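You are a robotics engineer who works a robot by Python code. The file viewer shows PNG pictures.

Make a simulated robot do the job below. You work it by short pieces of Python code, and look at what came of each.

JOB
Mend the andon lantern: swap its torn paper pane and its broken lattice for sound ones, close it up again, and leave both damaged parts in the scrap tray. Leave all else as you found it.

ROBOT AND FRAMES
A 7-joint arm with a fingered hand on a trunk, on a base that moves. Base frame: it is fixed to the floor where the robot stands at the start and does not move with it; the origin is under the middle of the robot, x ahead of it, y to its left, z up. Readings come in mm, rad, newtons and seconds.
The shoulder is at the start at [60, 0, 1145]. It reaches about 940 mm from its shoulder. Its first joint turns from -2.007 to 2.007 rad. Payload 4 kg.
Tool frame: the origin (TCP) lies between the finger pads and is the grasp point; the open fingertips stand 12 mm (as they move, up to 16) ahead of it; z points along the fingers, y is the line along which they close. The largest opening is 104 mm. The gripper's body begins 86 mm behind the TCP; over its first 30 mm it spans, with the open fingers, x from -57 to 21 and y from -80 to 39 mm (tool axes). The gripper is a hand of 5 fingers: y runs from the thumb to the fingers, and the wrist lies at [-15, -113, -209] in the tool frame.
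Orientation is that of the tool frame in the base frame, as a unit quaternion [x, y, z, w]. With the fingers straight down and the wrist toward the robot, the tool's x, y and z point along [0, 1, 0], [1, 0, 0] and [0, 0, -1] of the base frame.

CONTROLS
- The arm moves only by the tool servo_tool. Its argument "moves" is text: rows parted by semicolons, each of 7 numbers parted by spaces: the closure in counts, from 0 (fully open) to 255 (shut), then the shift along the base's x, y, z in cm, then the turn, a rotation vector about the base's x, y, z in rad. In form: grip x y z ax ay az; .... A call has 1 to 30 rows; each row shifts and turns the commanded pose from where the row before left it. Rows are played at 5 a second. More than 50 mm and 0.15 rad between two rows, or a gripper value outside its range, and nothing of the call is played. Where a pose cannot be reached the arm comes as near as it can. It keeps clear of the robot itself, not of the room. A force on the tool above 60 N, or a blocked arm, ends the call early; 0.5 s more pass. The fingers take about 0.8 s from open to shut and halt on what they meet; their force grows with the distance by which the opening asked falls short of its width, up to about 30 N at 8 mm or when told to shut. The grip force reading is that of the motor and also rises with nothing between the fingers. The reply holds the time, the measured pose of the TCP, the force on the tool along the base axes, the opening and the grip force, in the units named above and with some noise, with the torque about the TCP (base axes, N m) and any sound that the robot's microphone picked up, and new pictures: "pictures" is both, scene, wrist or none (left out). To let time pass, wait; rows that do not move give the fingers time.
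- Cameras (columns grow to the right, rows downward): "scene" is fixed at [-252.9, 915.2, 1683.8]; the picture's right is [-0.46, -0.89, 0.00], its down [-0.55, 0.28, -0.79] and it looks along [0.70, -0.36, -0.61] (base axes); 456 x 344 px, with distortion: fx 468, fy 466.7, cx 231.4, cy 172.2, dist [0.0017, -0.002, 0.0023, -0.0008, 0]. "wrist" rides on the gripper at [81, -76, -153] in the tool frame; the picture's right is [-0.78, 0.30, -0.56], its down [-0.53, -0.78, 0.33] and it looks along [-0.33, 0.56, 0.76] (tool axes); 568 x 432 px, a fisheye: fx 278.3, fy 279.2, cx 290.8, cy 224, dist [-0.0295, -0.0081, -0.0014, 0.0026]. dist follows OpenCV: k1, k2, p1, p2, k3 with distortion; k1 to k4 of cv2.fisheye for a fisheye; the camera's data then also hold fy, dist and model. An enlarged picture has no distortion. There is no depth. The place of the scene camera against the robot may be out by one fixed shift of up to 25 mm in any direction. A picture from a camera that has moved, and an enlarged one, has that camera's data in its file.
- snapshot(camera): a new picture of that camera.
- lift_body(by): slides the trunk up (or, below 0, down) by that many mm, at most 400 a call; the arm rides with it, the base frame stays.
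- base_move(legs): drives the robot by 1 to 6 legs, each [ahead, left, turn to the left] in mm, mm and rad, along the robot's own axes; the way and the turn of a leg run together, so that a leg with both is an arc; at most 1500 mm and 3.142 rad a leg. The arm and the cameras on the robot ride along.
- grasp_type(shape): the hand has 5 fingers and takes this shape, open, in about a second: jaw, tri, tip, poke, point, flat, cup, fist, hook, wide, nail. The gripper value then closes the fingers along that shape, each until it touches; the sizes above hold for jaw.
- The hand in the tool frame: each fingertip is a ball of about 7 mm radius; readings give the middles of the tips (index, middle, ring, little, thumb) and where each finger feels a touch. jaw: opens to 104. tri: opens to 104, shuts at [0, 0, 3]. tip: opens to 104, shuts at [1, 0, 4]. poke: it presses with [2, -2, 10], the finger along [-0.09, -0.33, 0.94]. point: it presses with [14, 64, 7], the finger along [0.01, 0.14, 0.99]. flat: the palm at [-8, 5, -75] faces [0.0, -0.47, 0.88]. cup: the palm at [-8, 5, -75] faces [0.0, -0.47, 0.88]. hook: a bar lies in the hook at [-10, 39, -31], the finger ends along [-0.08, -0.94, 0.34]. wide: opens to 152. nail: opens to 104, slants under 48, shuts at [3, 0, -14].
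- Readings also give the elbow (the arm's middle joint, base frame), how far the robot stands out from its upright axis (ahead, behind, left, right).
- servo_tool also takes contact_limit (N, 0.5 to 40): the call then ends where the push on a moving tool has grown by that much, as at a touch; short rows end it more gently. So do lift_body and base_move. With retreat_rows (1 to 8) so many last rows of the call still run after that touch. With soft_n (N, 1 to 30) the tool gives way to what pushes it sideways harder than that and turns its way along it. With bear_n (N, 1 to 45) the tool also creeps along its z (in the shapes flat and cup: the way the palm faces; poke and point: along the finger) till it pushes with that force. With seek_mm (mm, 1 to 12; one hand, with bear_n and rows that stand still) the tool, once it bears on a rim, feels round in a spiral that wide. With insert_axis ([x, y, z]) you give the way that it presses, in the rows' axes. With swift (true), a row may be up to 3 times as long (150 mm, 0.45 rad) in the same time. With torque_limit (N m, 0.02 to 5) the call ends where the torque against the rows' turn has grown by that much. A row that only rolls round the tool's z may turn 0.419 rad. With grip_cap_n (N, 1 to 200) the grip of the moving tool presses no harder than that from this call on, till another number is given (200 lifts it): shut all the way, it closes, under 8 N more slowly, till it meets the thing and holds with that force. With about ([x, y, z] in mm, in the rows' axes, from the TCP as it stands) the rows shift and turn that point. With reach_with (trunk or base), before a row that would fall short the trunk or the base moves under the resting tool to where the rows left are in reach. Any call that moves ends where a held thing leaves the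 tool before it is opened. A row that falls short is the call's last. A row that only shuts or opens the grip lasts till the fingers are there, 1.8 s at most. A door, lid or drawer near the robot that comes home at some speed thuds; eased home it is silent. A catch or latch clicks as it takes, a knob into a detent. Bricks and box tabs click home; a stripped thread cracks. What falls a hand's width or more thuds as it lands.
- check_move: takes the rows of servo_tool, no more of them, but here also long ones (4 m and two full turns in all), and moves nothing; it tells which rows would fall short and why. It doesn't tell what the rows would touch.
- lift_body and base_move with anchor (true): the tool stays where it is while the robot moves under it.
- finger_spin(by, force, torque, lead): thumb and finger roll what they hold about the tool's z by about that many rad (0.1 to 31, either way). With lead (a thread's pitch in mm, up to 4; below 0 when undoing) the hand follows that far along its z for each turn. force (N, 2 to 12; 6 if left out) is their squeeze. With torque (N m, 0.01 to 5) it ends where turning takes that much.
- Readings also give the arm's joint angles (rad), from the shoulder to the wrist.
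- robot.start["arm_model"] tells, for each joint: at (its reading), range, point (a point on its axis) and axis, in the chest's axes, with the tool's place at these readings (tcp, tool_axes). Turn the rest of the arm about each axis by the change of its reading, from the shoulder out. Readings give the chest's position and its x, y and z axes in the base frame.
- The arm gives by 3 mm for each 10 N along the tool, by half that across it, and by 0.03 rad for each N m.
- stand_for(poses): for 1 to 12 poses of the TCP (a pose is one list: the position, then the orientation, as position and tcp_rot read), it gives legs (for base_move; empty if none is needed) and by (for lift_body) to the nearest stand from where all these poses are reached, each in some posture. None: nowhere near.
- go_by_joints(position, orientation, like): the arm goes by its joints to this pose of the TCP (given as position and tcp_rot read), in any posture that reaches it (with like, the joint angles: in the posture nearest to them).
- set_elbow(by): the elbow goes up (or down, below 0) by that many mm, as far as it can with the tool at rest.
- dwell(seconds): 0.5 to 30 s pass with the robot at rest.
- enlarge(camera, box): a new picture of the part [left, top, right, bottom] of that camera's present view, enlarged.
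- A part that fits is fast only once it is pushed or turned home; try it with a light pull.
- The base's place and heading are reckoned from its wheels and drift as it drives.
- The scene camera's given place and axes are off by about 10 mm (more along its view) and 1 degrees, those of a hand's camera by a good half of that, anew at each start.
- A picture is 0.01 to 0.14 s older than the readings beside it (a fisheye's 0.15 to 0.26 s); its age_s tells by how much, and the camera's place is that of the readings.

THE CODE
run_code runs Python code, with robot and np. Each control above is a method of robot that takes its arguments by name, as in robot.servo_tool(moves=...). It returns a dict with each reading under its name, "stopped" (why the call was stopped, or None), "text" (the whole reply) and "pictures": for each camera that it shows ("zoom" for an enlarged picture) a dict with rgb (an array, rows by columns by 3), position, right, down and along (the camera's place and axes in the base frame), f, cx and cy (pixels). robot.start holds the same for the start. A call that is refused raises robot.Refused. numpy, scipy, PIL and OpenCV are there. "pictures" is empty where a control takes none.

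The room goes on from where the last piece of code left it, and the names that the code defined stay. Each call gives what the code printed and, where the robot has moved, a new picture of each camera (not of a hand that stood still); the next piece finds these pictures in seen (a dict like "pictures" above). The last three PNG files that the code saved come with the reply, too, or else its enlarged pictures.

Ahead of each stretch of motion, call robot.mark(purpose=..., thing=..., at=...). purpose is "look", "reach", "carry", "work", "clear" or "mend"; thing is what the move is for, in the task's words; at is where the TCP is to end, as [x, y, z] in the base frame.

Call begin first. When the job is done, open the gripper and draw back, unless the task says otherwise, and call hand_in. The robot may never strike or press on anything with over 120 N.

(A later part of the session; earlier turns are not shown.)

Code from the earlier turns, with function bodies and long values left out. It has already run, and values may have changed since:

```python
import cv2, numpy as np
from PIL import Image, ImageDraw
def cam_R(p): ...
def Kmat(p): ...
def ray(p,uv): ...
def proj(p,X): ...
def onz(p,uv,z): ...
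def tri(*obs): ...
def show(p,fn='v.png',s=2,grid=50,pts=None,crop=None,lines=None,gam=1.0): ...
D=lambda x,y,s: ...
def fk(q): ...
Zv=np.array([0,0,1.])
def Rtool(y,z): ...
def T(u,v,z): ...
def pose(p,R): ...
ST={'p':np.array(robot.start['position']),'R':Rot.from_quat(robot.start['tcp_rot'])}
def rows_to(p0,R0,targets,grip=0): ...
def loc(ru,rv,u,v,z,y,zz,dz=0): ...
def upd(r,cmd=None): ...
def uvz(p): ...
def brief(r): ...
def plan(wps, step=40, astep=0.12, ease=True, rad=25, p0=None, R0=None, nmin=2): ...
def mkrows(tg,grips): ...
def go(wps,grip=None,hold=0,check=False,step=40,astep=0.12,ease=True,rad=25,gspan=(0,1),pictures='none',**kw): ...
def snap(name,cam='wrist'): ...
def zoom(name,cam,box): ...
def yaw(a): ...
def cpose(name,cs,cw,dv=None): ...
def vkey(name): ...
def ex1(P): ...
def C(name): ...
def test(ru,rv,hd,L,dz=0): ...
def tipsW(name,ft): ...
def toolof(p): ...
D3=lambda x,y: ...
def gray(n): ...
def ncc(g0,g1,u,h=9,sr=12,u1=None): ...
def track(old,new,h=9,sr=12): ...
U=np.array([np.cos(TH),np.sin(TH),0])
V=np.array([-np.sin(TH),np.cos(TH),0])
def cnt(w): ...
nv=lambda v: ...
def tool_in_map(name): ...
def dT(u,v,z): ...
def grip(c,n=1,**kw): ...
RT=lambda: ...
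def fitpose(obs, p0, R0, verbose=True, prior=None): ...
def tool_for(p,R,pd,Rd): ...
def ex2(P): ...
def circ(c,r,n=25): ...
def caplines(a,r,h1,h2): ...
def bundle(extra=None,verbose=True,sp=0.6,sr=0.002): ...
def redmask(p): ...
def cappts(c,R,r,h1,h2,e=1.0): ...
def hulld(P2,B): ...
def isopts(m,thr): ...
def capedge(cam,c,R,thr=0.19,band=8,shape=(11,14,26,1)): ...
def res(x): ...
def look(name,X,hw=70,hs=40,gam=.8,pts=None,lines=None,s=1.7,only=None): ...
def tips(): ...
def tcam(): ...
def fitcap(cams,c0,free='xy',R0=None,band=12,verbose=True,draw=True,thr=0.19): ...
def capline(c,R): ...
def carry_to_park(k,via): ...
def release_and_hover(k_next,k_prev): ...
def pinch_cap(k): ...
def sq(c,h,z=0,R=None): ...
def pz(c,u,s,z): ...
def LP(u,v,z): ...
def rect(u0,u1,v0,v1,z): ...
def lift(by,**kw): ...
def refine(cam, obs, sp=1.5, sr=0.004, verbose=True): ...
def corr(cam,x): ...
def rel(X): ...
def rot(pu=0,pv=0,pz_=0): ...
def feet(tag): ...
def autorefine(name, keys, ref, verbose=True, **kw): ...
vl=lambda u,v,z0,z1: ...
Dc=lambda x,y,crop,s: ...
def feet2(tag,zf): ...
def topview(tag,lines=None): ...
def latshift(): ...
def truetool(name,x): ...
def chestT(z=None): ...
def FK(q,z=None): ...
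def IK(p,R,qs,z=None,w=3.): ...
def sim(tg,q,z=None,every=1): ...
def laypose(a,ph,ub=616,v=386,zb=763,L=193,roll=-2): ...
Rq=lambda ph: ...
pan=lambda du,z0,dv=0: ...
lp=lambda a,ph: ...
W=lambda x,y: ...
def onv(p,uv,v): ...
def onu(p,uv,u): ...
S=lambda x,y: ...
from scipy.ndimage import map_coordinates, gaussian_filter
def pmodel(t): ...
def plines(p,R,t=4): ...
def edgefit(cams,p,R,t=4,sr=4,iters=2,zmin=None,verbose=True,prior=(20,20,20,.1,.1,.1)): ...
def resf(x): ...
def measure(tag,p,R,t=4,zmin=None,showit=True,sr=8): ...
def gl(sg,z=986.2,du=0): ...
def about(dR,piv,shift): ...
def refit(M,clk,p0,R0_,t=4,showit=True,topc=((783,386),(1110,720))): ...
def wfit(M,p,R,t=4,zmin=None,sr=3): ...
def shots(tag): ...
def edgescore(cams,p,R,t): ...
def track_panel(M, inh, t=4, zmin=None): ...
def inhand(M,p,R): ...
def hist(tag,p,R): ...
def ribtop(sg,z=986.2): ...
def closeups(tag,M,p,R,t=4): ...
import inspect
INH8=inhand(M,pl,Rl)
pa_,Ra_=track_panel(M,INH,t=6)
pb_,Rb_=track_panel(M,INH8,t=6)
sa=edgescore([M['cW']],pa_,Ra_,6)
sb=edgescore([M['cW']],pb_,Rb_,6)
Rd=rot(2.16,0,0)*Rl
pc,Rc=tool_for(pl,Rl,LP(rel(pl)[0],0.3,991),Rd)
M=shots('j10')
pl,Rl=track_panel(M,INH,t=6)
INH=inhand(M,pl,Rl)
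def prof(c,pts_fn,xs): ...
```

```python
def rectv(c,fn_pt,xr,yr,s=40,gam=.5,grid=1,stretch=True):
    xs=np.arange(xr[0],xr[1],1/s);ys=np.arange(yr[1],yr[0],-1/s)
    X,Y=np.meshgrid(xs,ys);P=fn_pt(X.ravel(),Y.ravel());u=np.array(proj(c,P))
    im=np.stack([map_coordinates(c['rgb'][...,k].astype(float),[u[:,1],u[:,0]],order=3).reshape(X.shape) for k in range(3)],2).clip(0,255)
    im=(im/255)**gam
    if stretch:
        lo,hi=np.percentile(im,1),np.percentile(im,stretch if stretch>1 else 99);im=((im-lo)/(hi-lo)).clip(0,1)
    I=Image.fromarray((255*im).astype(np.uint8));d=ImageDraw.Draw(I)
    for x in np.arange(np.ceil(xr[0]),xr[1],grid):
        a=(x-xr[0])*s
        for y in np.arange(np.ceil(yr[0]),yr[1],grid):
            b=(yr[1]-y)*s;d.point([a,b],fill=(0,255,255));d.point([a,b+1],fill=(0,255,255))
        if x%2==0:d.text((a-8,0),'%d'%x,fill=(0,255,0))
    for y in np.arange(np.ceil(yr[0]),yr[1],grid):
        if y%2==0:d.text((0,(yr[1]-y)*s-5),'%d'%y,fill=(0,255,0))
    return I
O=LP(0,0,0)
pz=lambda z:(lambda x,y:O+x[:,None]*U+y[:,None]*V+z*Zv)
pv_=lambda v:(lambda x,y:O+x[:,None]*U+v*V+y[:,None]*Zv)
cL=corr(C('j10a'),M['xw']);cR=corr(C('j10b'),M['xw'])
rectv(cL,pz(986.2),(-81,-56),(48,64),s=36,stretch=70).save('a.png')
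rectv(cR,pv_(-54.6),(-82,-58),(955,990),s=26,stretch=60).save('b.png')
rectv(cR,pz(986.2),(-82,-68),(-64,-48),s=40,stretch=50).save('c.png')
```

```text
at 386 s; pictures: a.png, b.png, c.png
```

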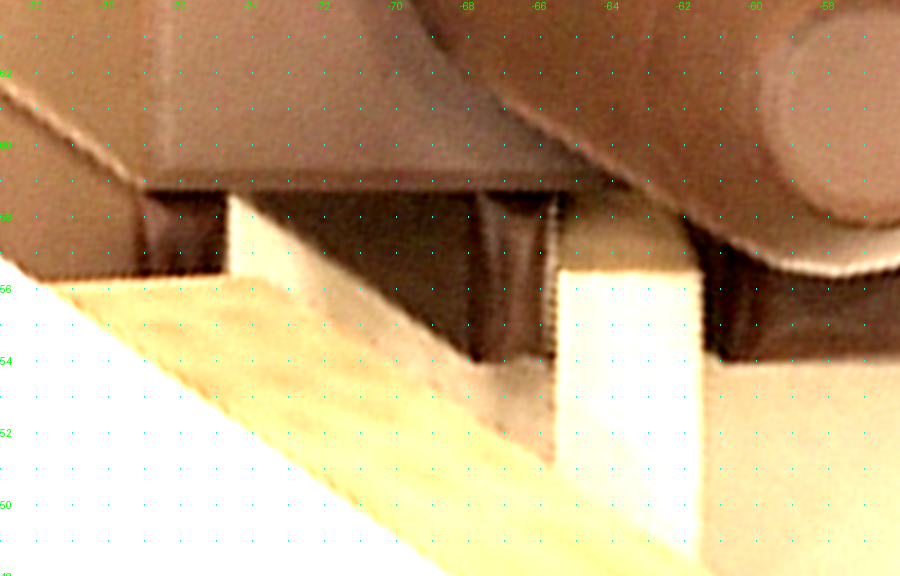

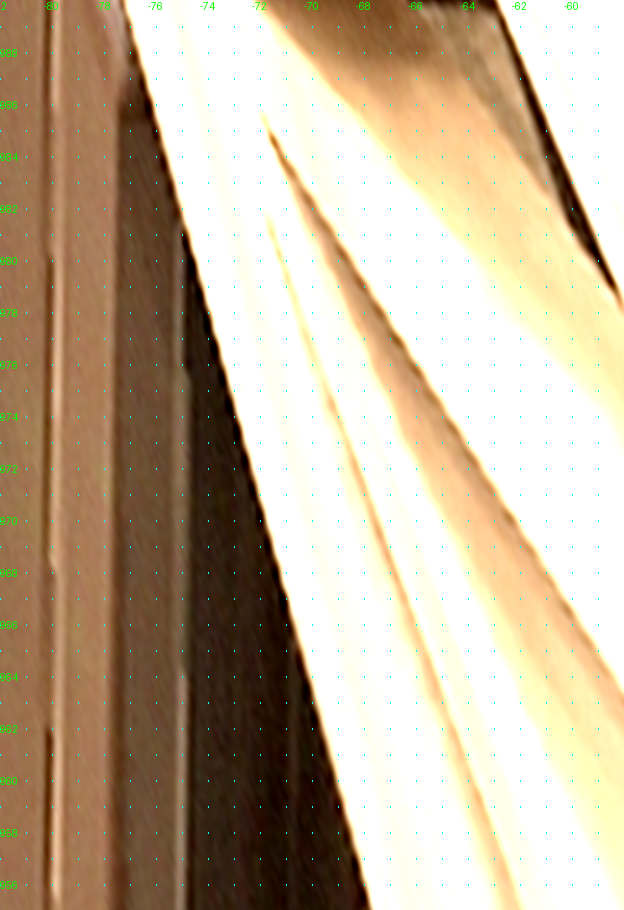

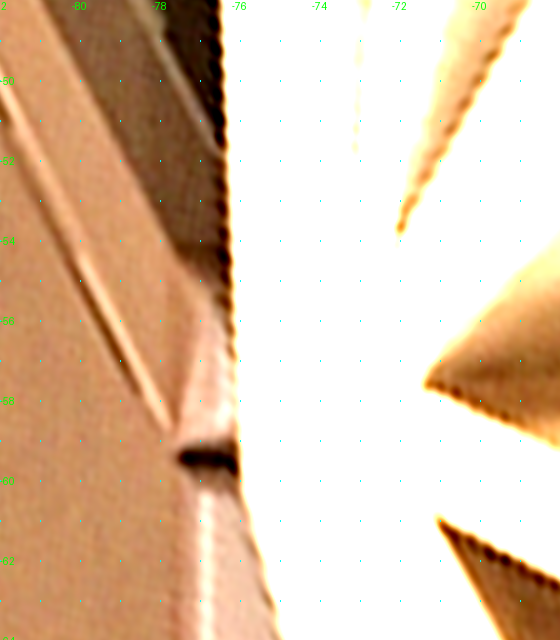

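```python
pc,Rc=tool_for(pl,Rl,LP(-71.33,0.0,988.6),rot(0,0,-0.12)*RT())
print(uvz(pc),uvz(ST['cp']))
assert np.linalg.norm(pc-ST['cp'])<10
robot.mark(purpose='carry',thing='sound lattice',at=[float(x) for x in pc])
r=go([(pc,Rc)],step=3,astep=0.03,hold=4)
def both(tag,zz=986.2):
    global M,pl,Rl
    M=shots(tag);pl,Rl=track_panel(M,INH,t=6);closeups(tag,M,pl,Rl,6)
    cL=corr(C(tag+'a'),M['xw']);cR=corr(C(tag+'b'),M['xw'])
    A=rectv(cL,pz(zz),(-81,-63),(46,62),s=36,stretch=99,gam=.4);B=rectv(cR,pz(zz),(-81,-63),(-62,-46),s=36,stretch=99,gam=.4)
    I=Image.new('RGB',(A.width*2,A.height));I.paste(A,(0,0));I.paste(B,(A.width,0));I.save('c.png')
both('j11')
```

```text
[ 608.92   157.997 1186.465] [ 607.089  158.246 1188.609]
t 387.6 stop None uvz [ 608.994  158.024 1185.3  ] err [ 0.074  0.027 -1.165] [-0.002  0.002 -0.001] F [ 0.052 -0.444  0.1  ] Tq [-0.01  -0.028  0.02 ] w 1.9 ff 5.2 q [-1.585, 1.031, -2.142, 2.155, -1.995, -0.958, 2.164] chest [113.8, 205.7, 1165.5]
{'mean force': [0.04, -0.24, -0.23], 'touch': [[8.5, 2.2, 4.1], [-8.9, 3.2, 4.5], None, None, [0.9, -3.8, 3.5]], "joints allow a turn about the tool's z of": [0.698, -5.76]}
search 0.0 0.0 0.0
edgefit bottom [-71.424  -0.555 988.998] top [ -70.526   -0.487 1188.996] rot [-0.02   0.257 -0.196] n 111 med 0.18
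corners L [-71.225  57.645 988.977] R [-71.623 -58.755 989.019]
at 388 s; pictures: scene, wrist, a.png, b.png, c.png
```

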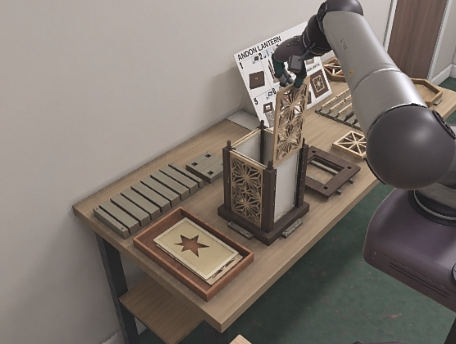

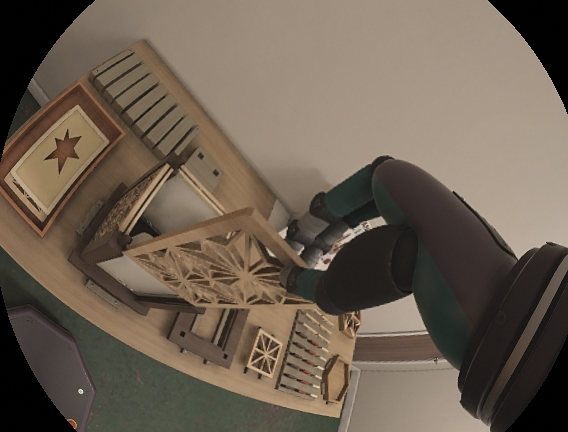

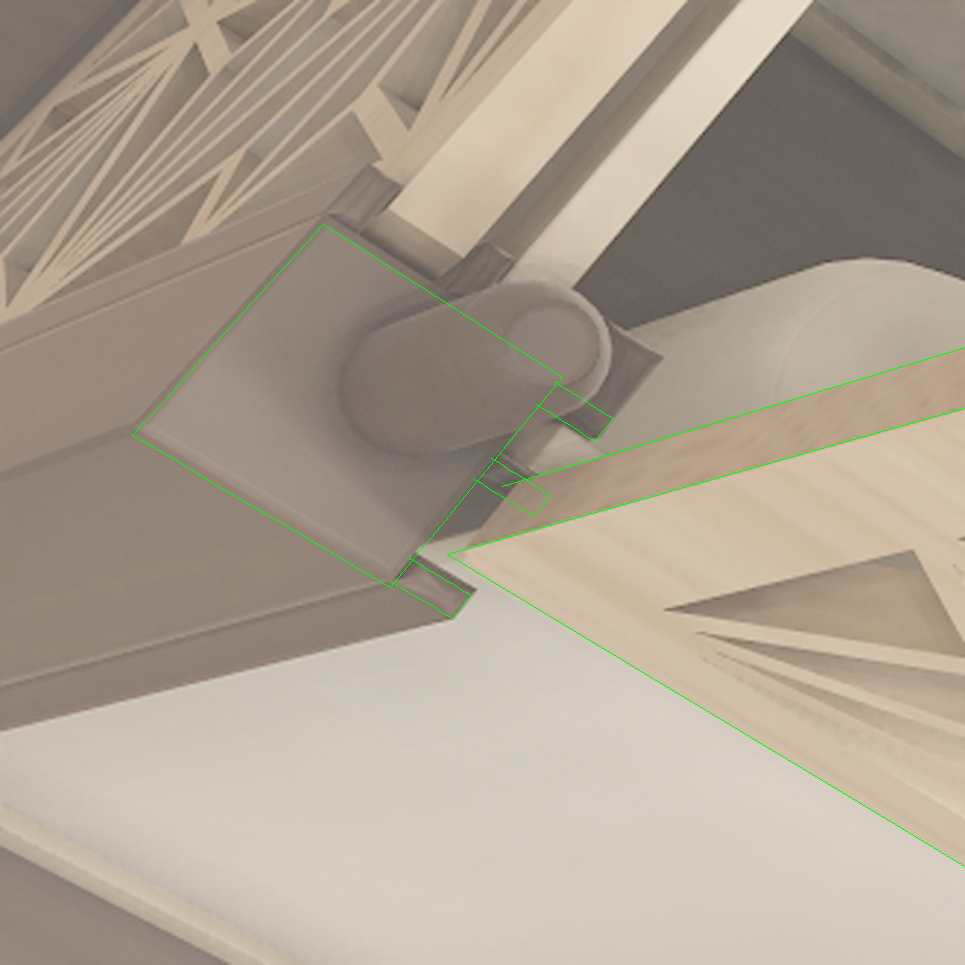

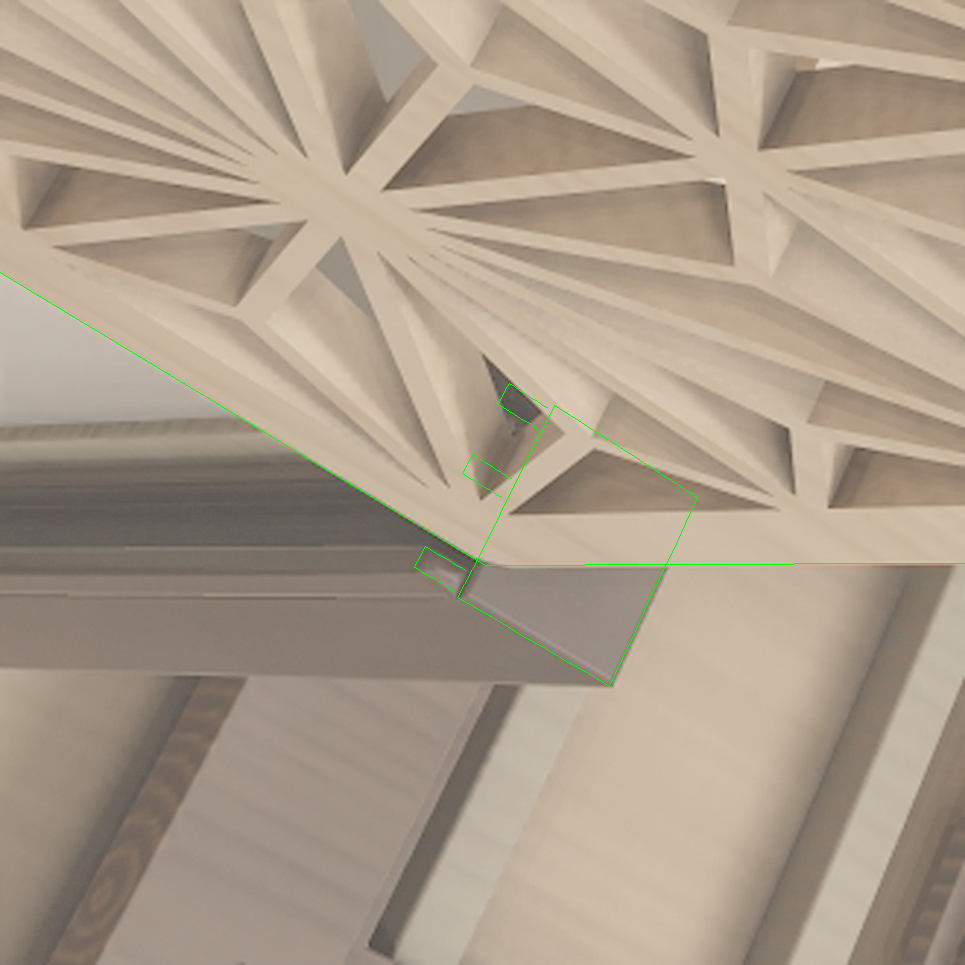

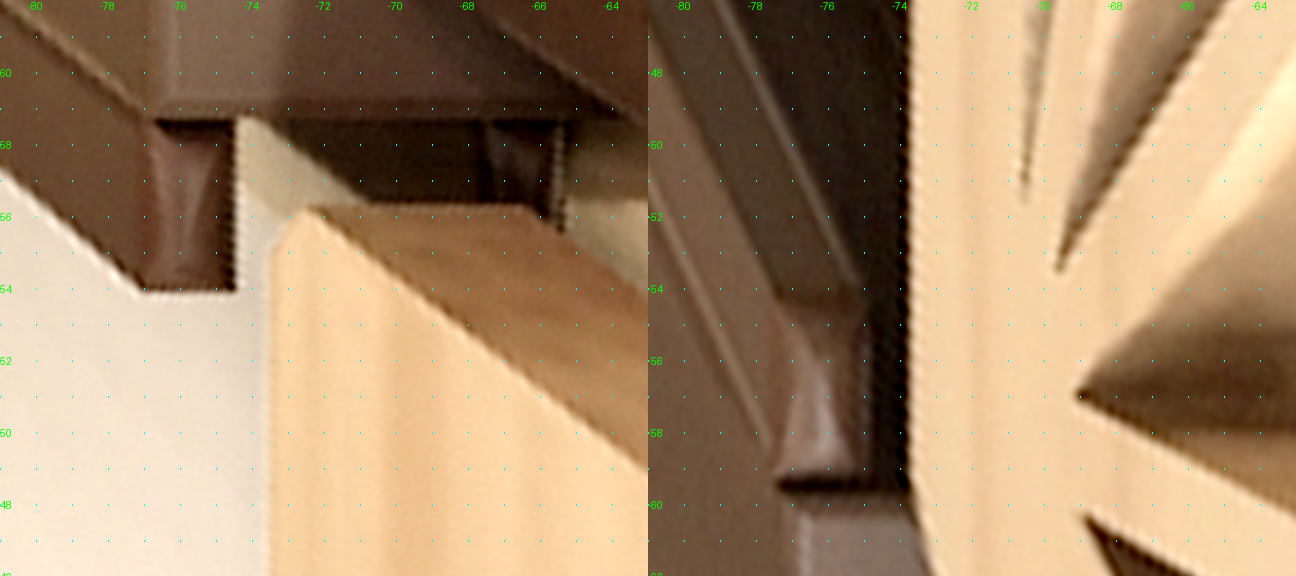

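```python
INH=inhand(M,pl,Rl)
tgt=dT(0.25,0.3,-1.6)
r=go([(tgt,ST['cR'])],hold=4)
both('j12')
```

```text
t 388.9 stop None uvz [ 609.067  159.698 1184.   ] err [-0.102  1.401 -0.865] [-0.002  0.002 -0.001] F [ 0.264  0.436 -0.8  ] Tq [0.013 0.006 0.03 ] w 1.9 ff 4.8 q [-1.583, 1.031, -2.136, 2.159, -1.99, -0.955, 2.162] chest [113.8, 205.6, 1165.5]
{'mean force': [0.07, -0.07, -0.38], 'touch': [[9.3, 3.2, 3.3], [-8.2, 3.1, 3.5], None, None, [-0.4, -2.2, 2.4]], "joints allow a turn about the tool's z of": [0.698, -5.76]}
search 1.0 -1.5 -1.0
edgefit bottom [-65.939   3.051 988.057] top [ -69.966    0.573 1188.001] rot [ 0.721 -1.147 -1.117] n 113 med 0.22
corners L [-64.811  61.235 988.801] R [-67.066 -55.134 987.313]
at 389 s; pictures: scene, wrist, a.png, b.png, c.png
```

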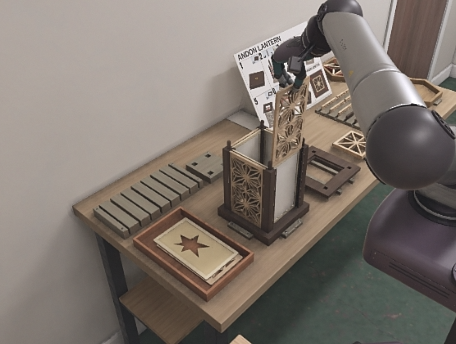

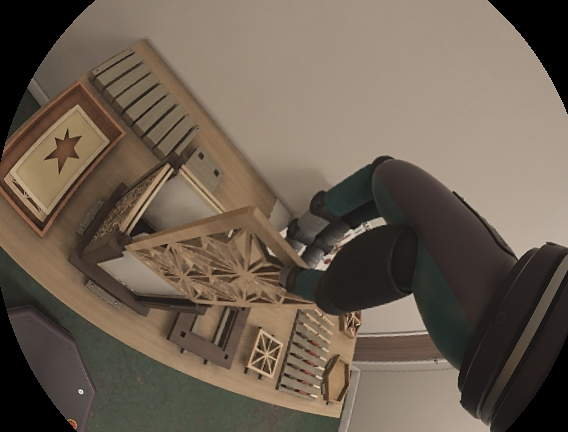

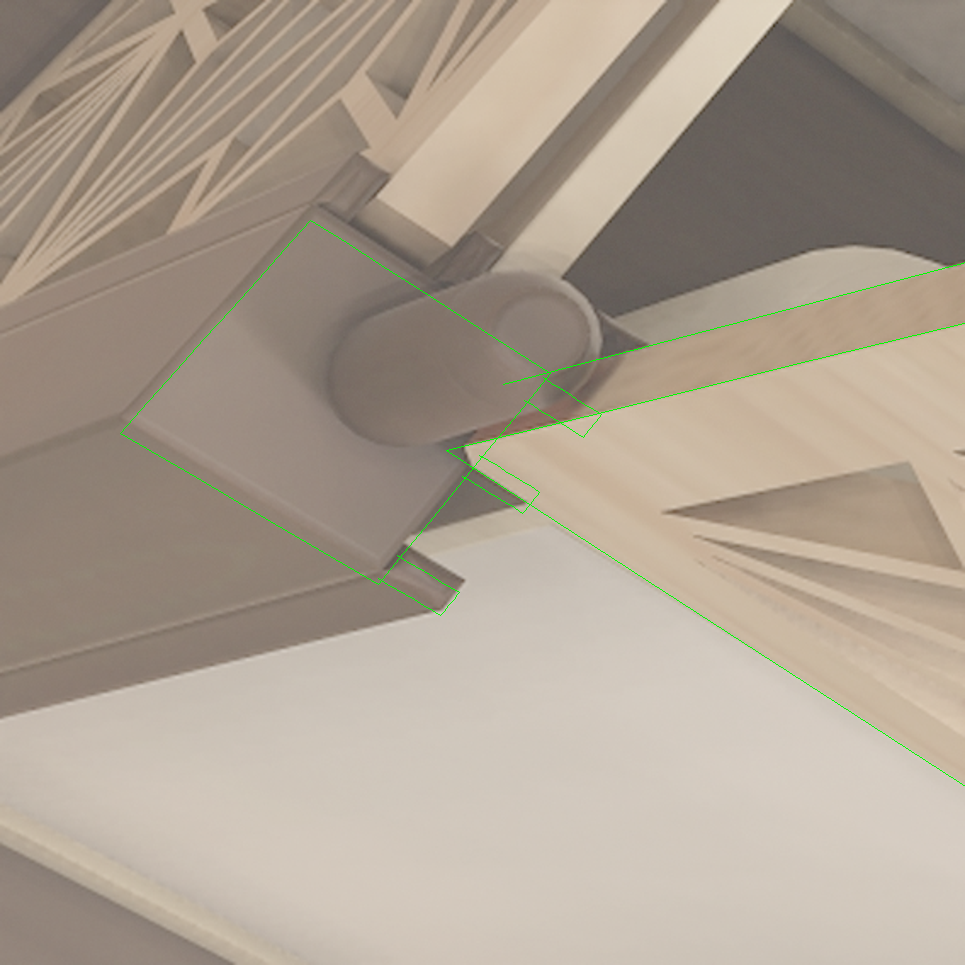

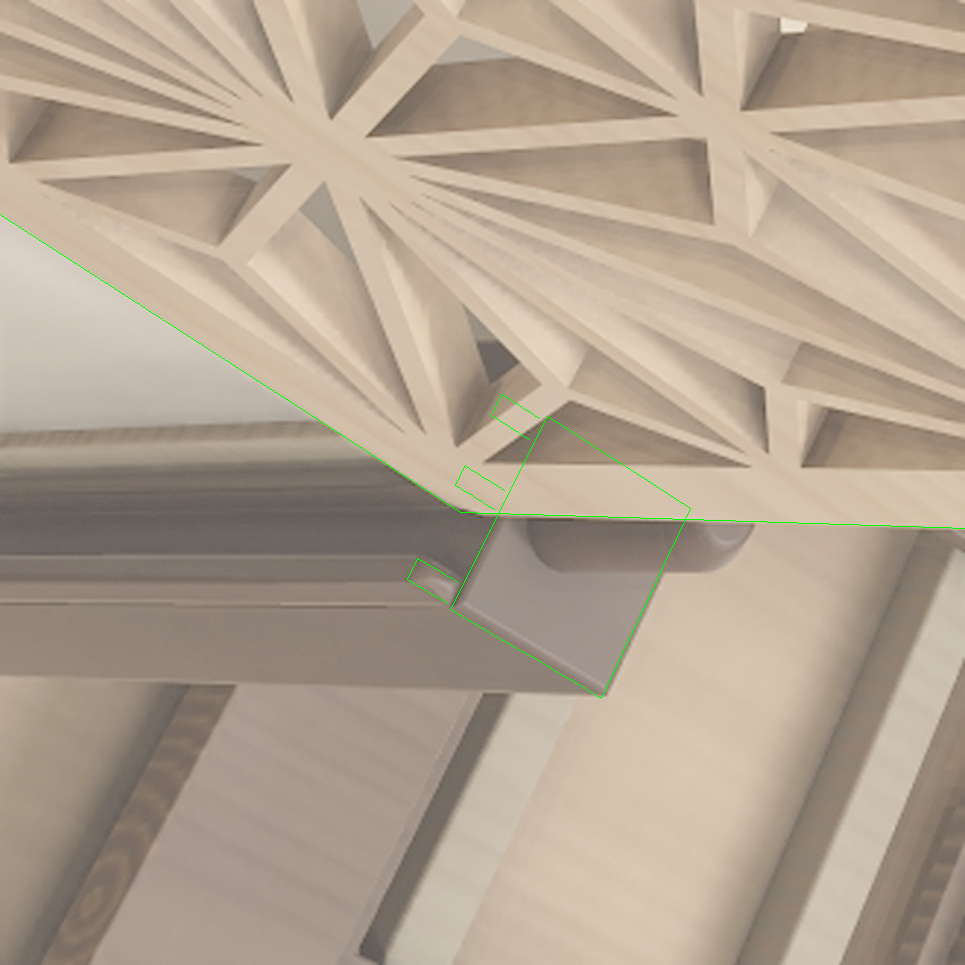

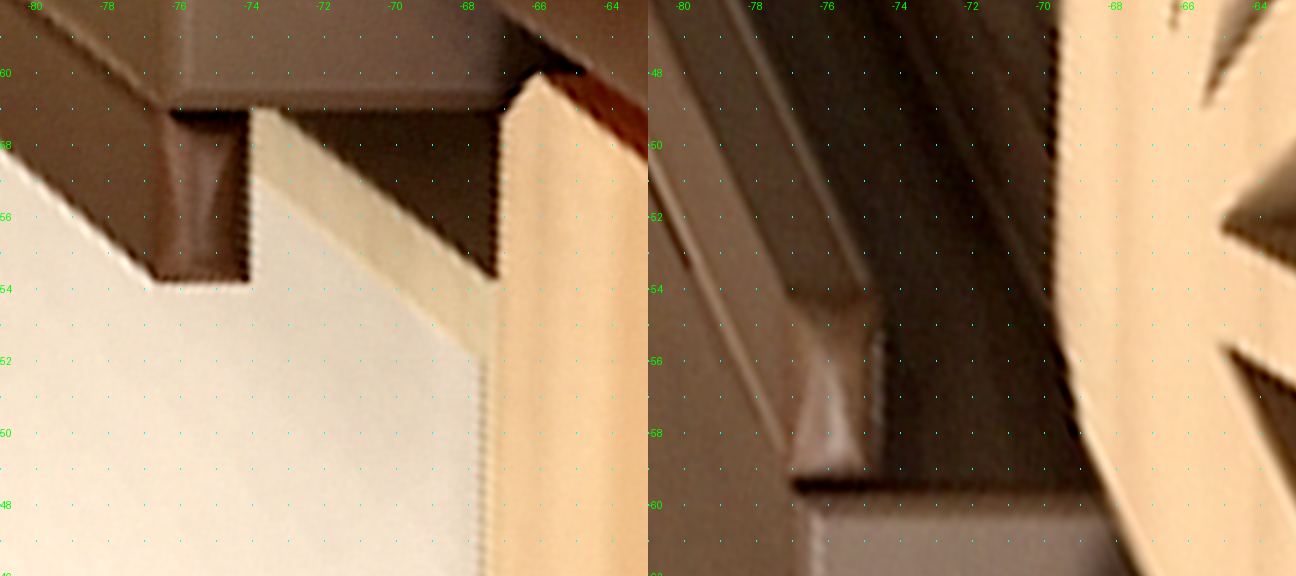

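```python
INH12=inhand(M,pl,Rl);INH11=INH;INH=INH12
both('j13')
pj,Rj=edgefit([M['cW'],M['cw'],M['cT'],M['cS']],pl,Rl,t=6,sr=3,iters=3)
print('joint corners',rel(pj+Rj.apply([0,58.2,0])),rel(pj+Rj.apply([0,-58.2,0])))
show(M['cT'],'a.png',s=2,grid=0,gam=.6,lines=plines(pl,Rl,6)+ribtop(1)+ribtop(-1)+[rect(-77.6,-58.8,sg*58.8,sg*77.6,987.2) for sg in(1,-1)])
show(M['cT'],'b.png',s=2,grid=0,gam=.6)
show(M['cW'],'c.png',s=1.6,grid=0,gam=.7)
```

```text
search 0.0 0.0 0.0
edgefit bottom [-65.928   3.046 988.039] top [ -69.95     0.571 1187.983] rot [ 0.72  -1.145 -1.118] n 116 med 0.22
corners L [-64.8    61.23  988.782] R [-67.056 -55.138 987.296]
edgefit bottom [-65.657   2.564 986.705] top [ -68.94    -0.318 1186.658] rot [ 0.837 -0.931 -1.354] n 211 med 0.27
joint corners [-64.289  60.741 987.566] [-67.025 -55.614 985.844]
at 389 s; pictures: a.png, b.png, c.png
```

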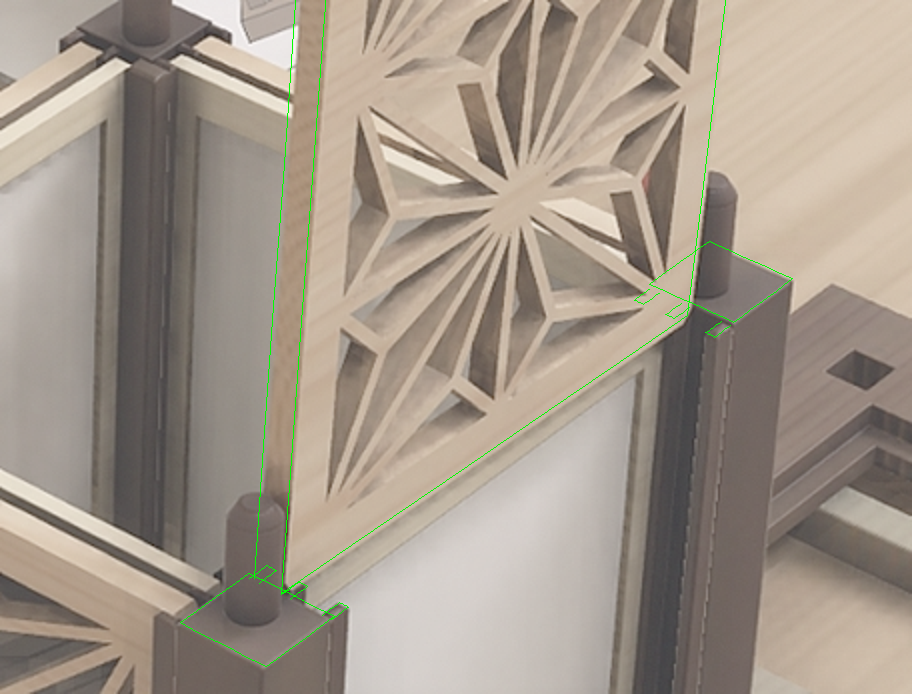

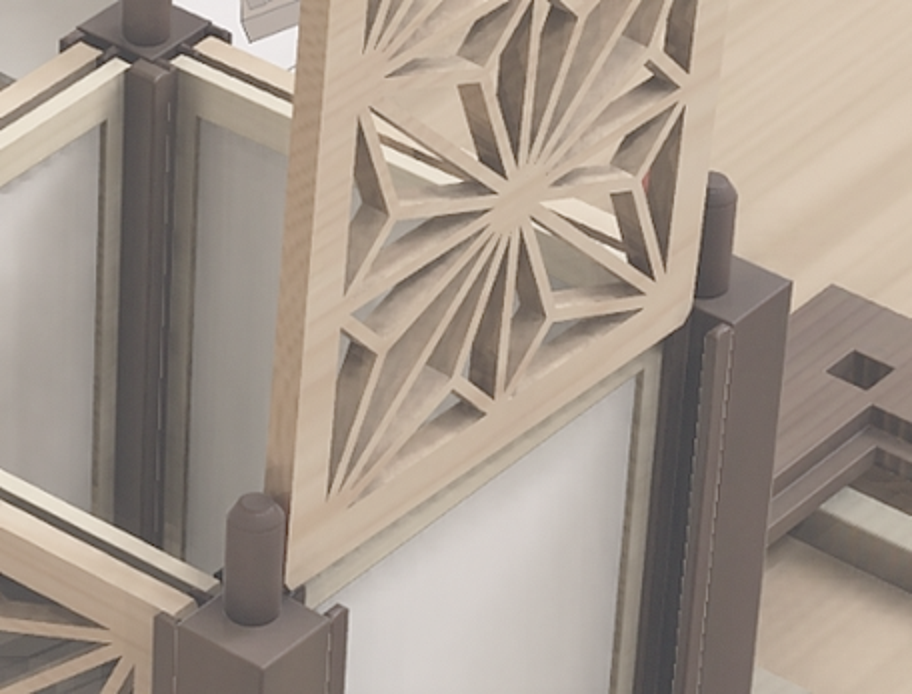

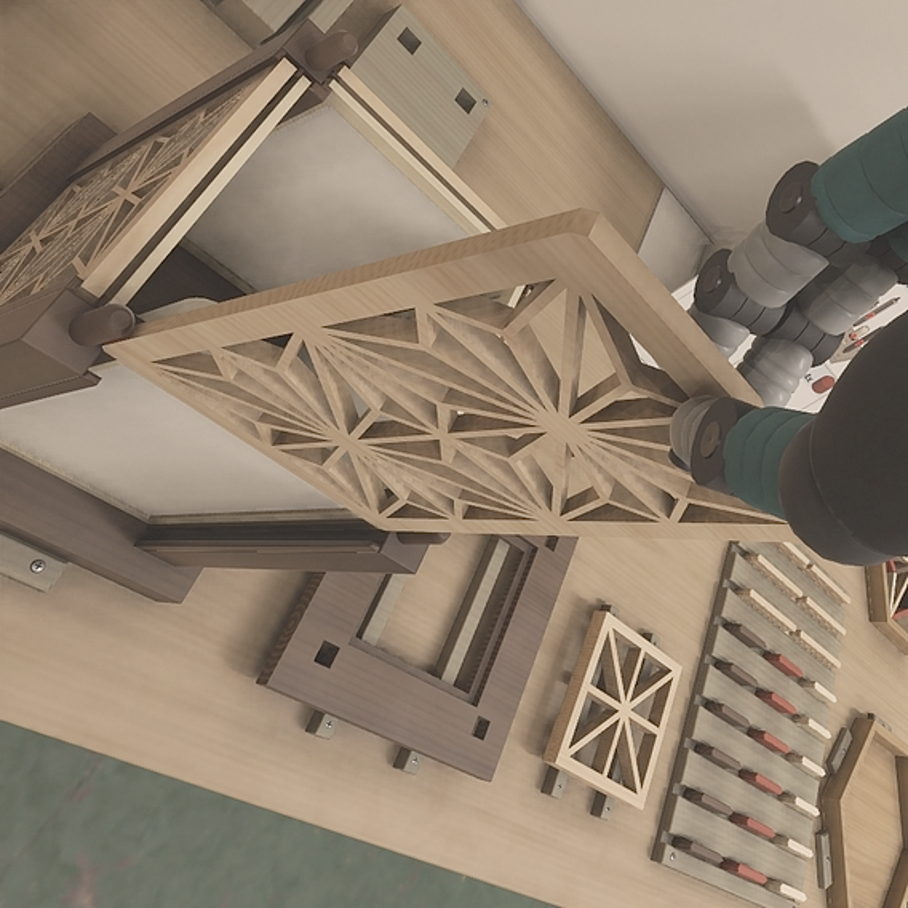

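```python
pc,Rc=tool_for(pl,Rl,LP(-71.55,0.3,990.8),rot(0,0,-0.19)*RT())
pm=dT(0,0,2.5)
print(uvz(pc),uvz(ST['cp']))
assert np.linalg.norm(pc-ST['cp'])<10
robot.mark(purpose='mend',thing='sound lattice',at=[float(x) for x in pc])
r=go([(pm,ST['cR']),(pc,Rc)],step=2,astep=0.02,rad=1,hold=4)
def both(tag,zz=987.4):
    global M,pl,Rl
    M=shots(tag);pl,Rl=track_panel(M,INH,t=6);closeups(tag,M,pl,Rl,6)
    cL=corr(C(tag+'a'),M['xw']);cR=corr(C(tag+'b'),M['xw']);ims=[]
    for c,yr in [(cL,(47,63)),(cR,(-63,-47))]:
        A=rectv(c,pz(zz),(-81,-63),yr,s=36,stretch=99,gam=.4);d=ImageDraw.Draw(A)
        q=[rel(pl+Rl.apply([a,b,0])) for a,b in [(-3,58.2),(3,58.2),(3,-58.2),(-3,-58.2),(-3,58.2)]]
        d.line([((x[0]+81)*36,(yr[1]-x[1])*36) for x in q],fill=(0,255,0));ims.append(A)
    I=Image.new('RGB',(A.width*2,A.height));I.paste(ims[0],(0,0));I.paste(ims[1],(A.width,0));I.save('c.png')
both('j14')
```

```text
[ 607.435  157.986 1187.628] [ 609.17   158.297 1184.865]
t 390.6 stop None uvz [ 607.189  159.207 1187.3  ] err [-0.246  1.221 -0.328] [ 0.003  0.006 -0.001] F [-0.12   0.256 -0.5  ] Tq [-0.026 -0.012  0.01 ] w 1.8 ff 5.0 q [-1.581, 1.025, -2.145, 2.143, -2.012, -0.977, 2.15] chest [113.8, 205.6, 1165.5]
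{'mean force': [0.17, -0.09, -0.01], 'touch': [[9.2, 2.4, 2.9], [-9.2, 2.5, 3.7], None, None, [0.3, -3.1, 2.7]], "joints allow a turn about the tool's z of": [0.698, -5.585]}
search 0.0 -0.5 1.0
edgefit bottom [-71.55    1.967 990.685] top [ -73.003    0.367 1190.673] rot [ 0.457 -0.418  0.461] n 113 med 0.03
corners L [-72.02   60.163 991.147] R [-71.08  -56.229 990.222]
at 391 s; pictures: scene, wrist, a.png, b.png, c.png
```

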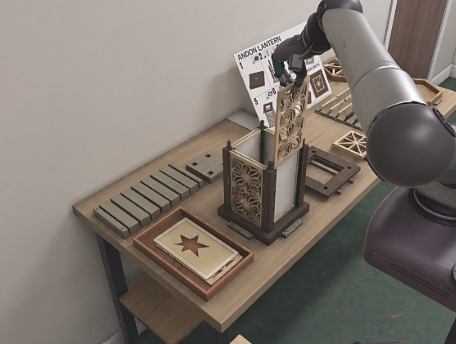

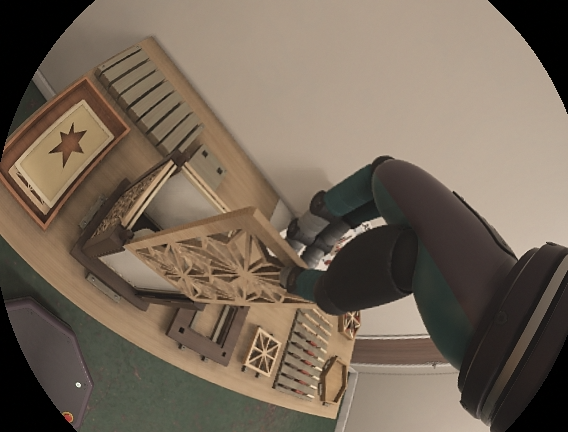

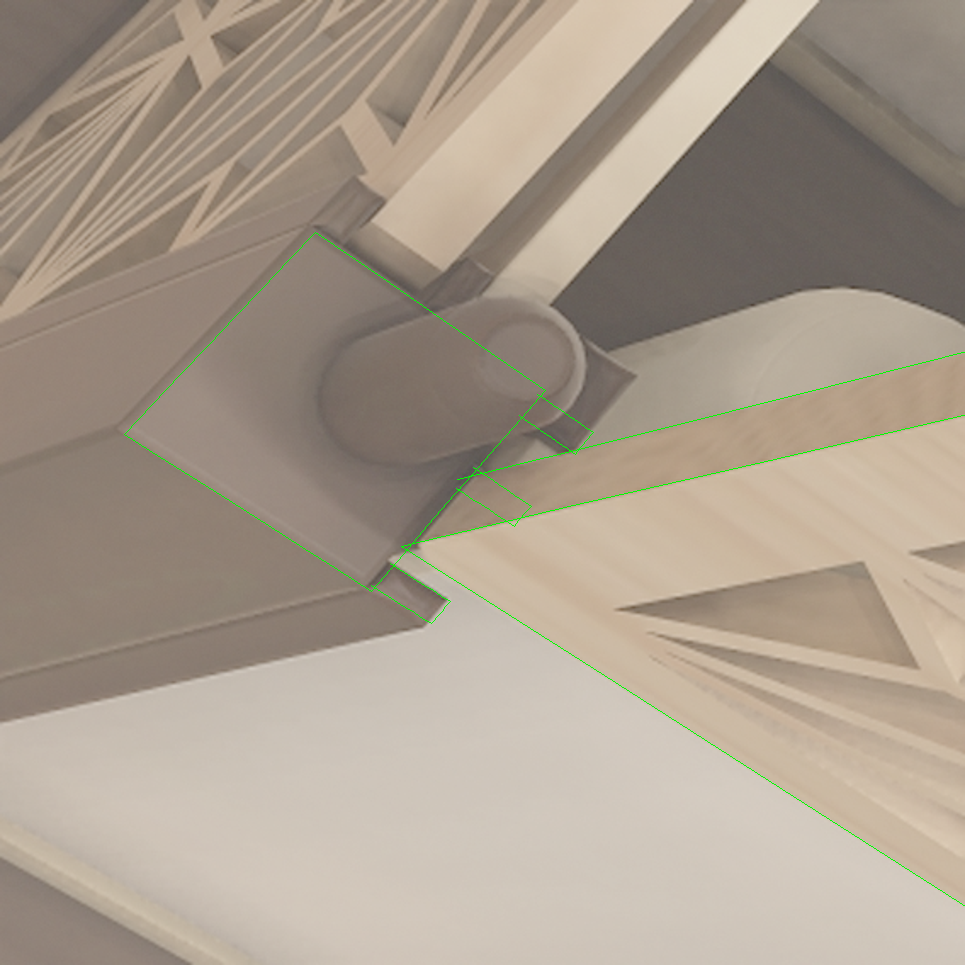

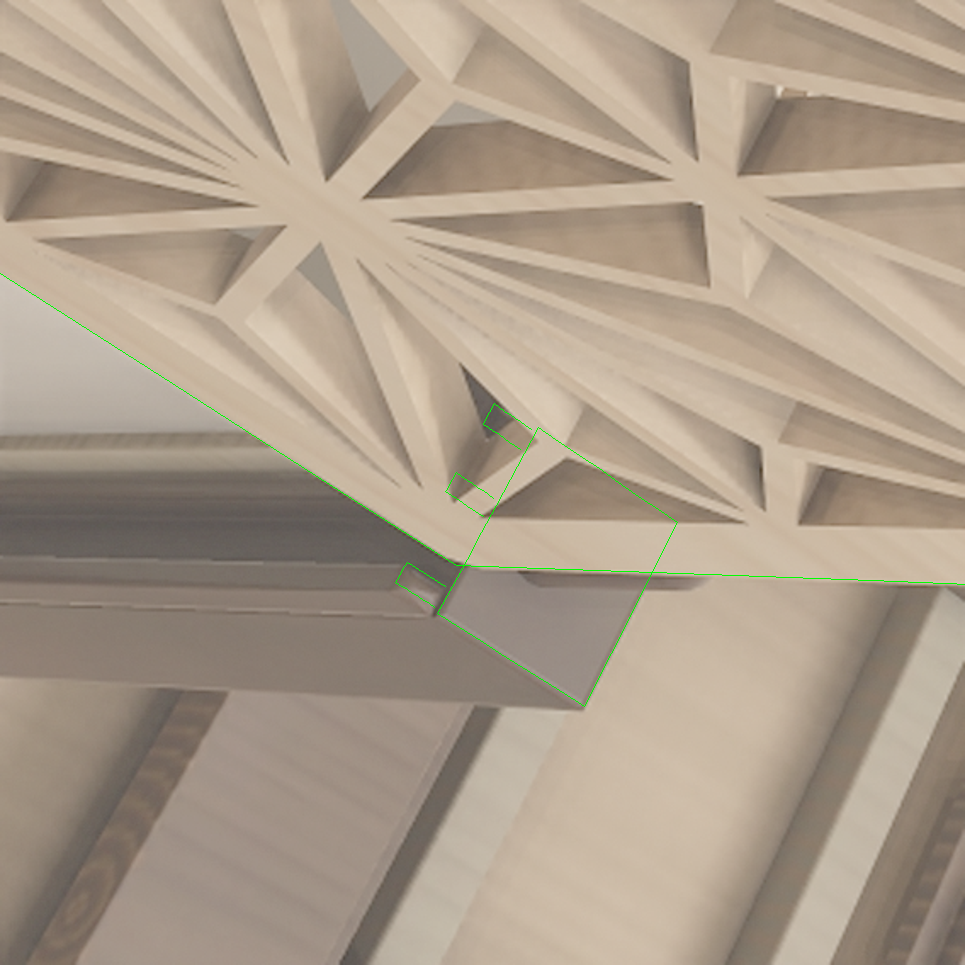

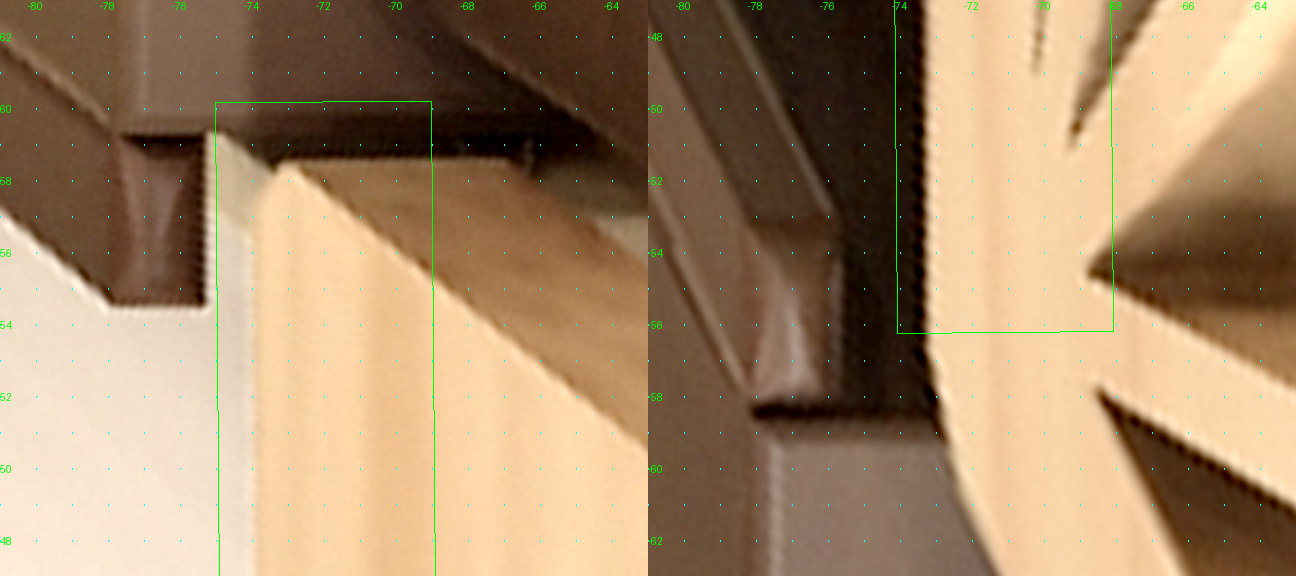

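```python
INH=inhand(M,pl,Rl)
pc,Rc=tool_for(pl,Rl,pl+T(-0.4,-1.45,-0.4),rot(0,0,-0.62)*Rl)
assert np.linalg.norm(pc-ST['cp'])<4
robot.mark(purpose='carry',thing='sound lattice',at=[float(x) for x in pc])
r=go([(pc,Rc)],step=2,astep=0.02,hold=4)
both('j15')
```

```text
t 391.9 stop None uvz [ 606.517  157.642 1187.2  ] err [-0.547  1.105 -0.028] [0.001 0.004 0.004] F [ 0.282 -0.102 -0.3  ] Tq [-0.026 -0.012  0.01 ] w 1.8 ff 5.3 q [-1.578, 1.028, -2.143, 2.145, -2.012, -0.976, 2.155] chest [113.8, 205.6, 1165.5]
{'mean force': [-0.05, 0.24, -0.45], 'touch': [[9.0, 3.4, 2.3], [-8.8, 3.4, 4.4], None, None, [-0.4, -2.4, 3.0]], "joints allow a turn about the tool's z of": [0.698, -5.76]}
search 0.0 -0.5 0.0
edgefit bottom [-70.264  -0.028 990.065] top [ -72.324   -1.702 1190.048] rot [ 0.478 -0.592  0.373] n 105 med 0.03
corners L [-70.645  58.168 990.548] R [-69.883 -58.225 989.582]
at 392 s; pictures: scene, wrist, a.png, b.png, c.png
```

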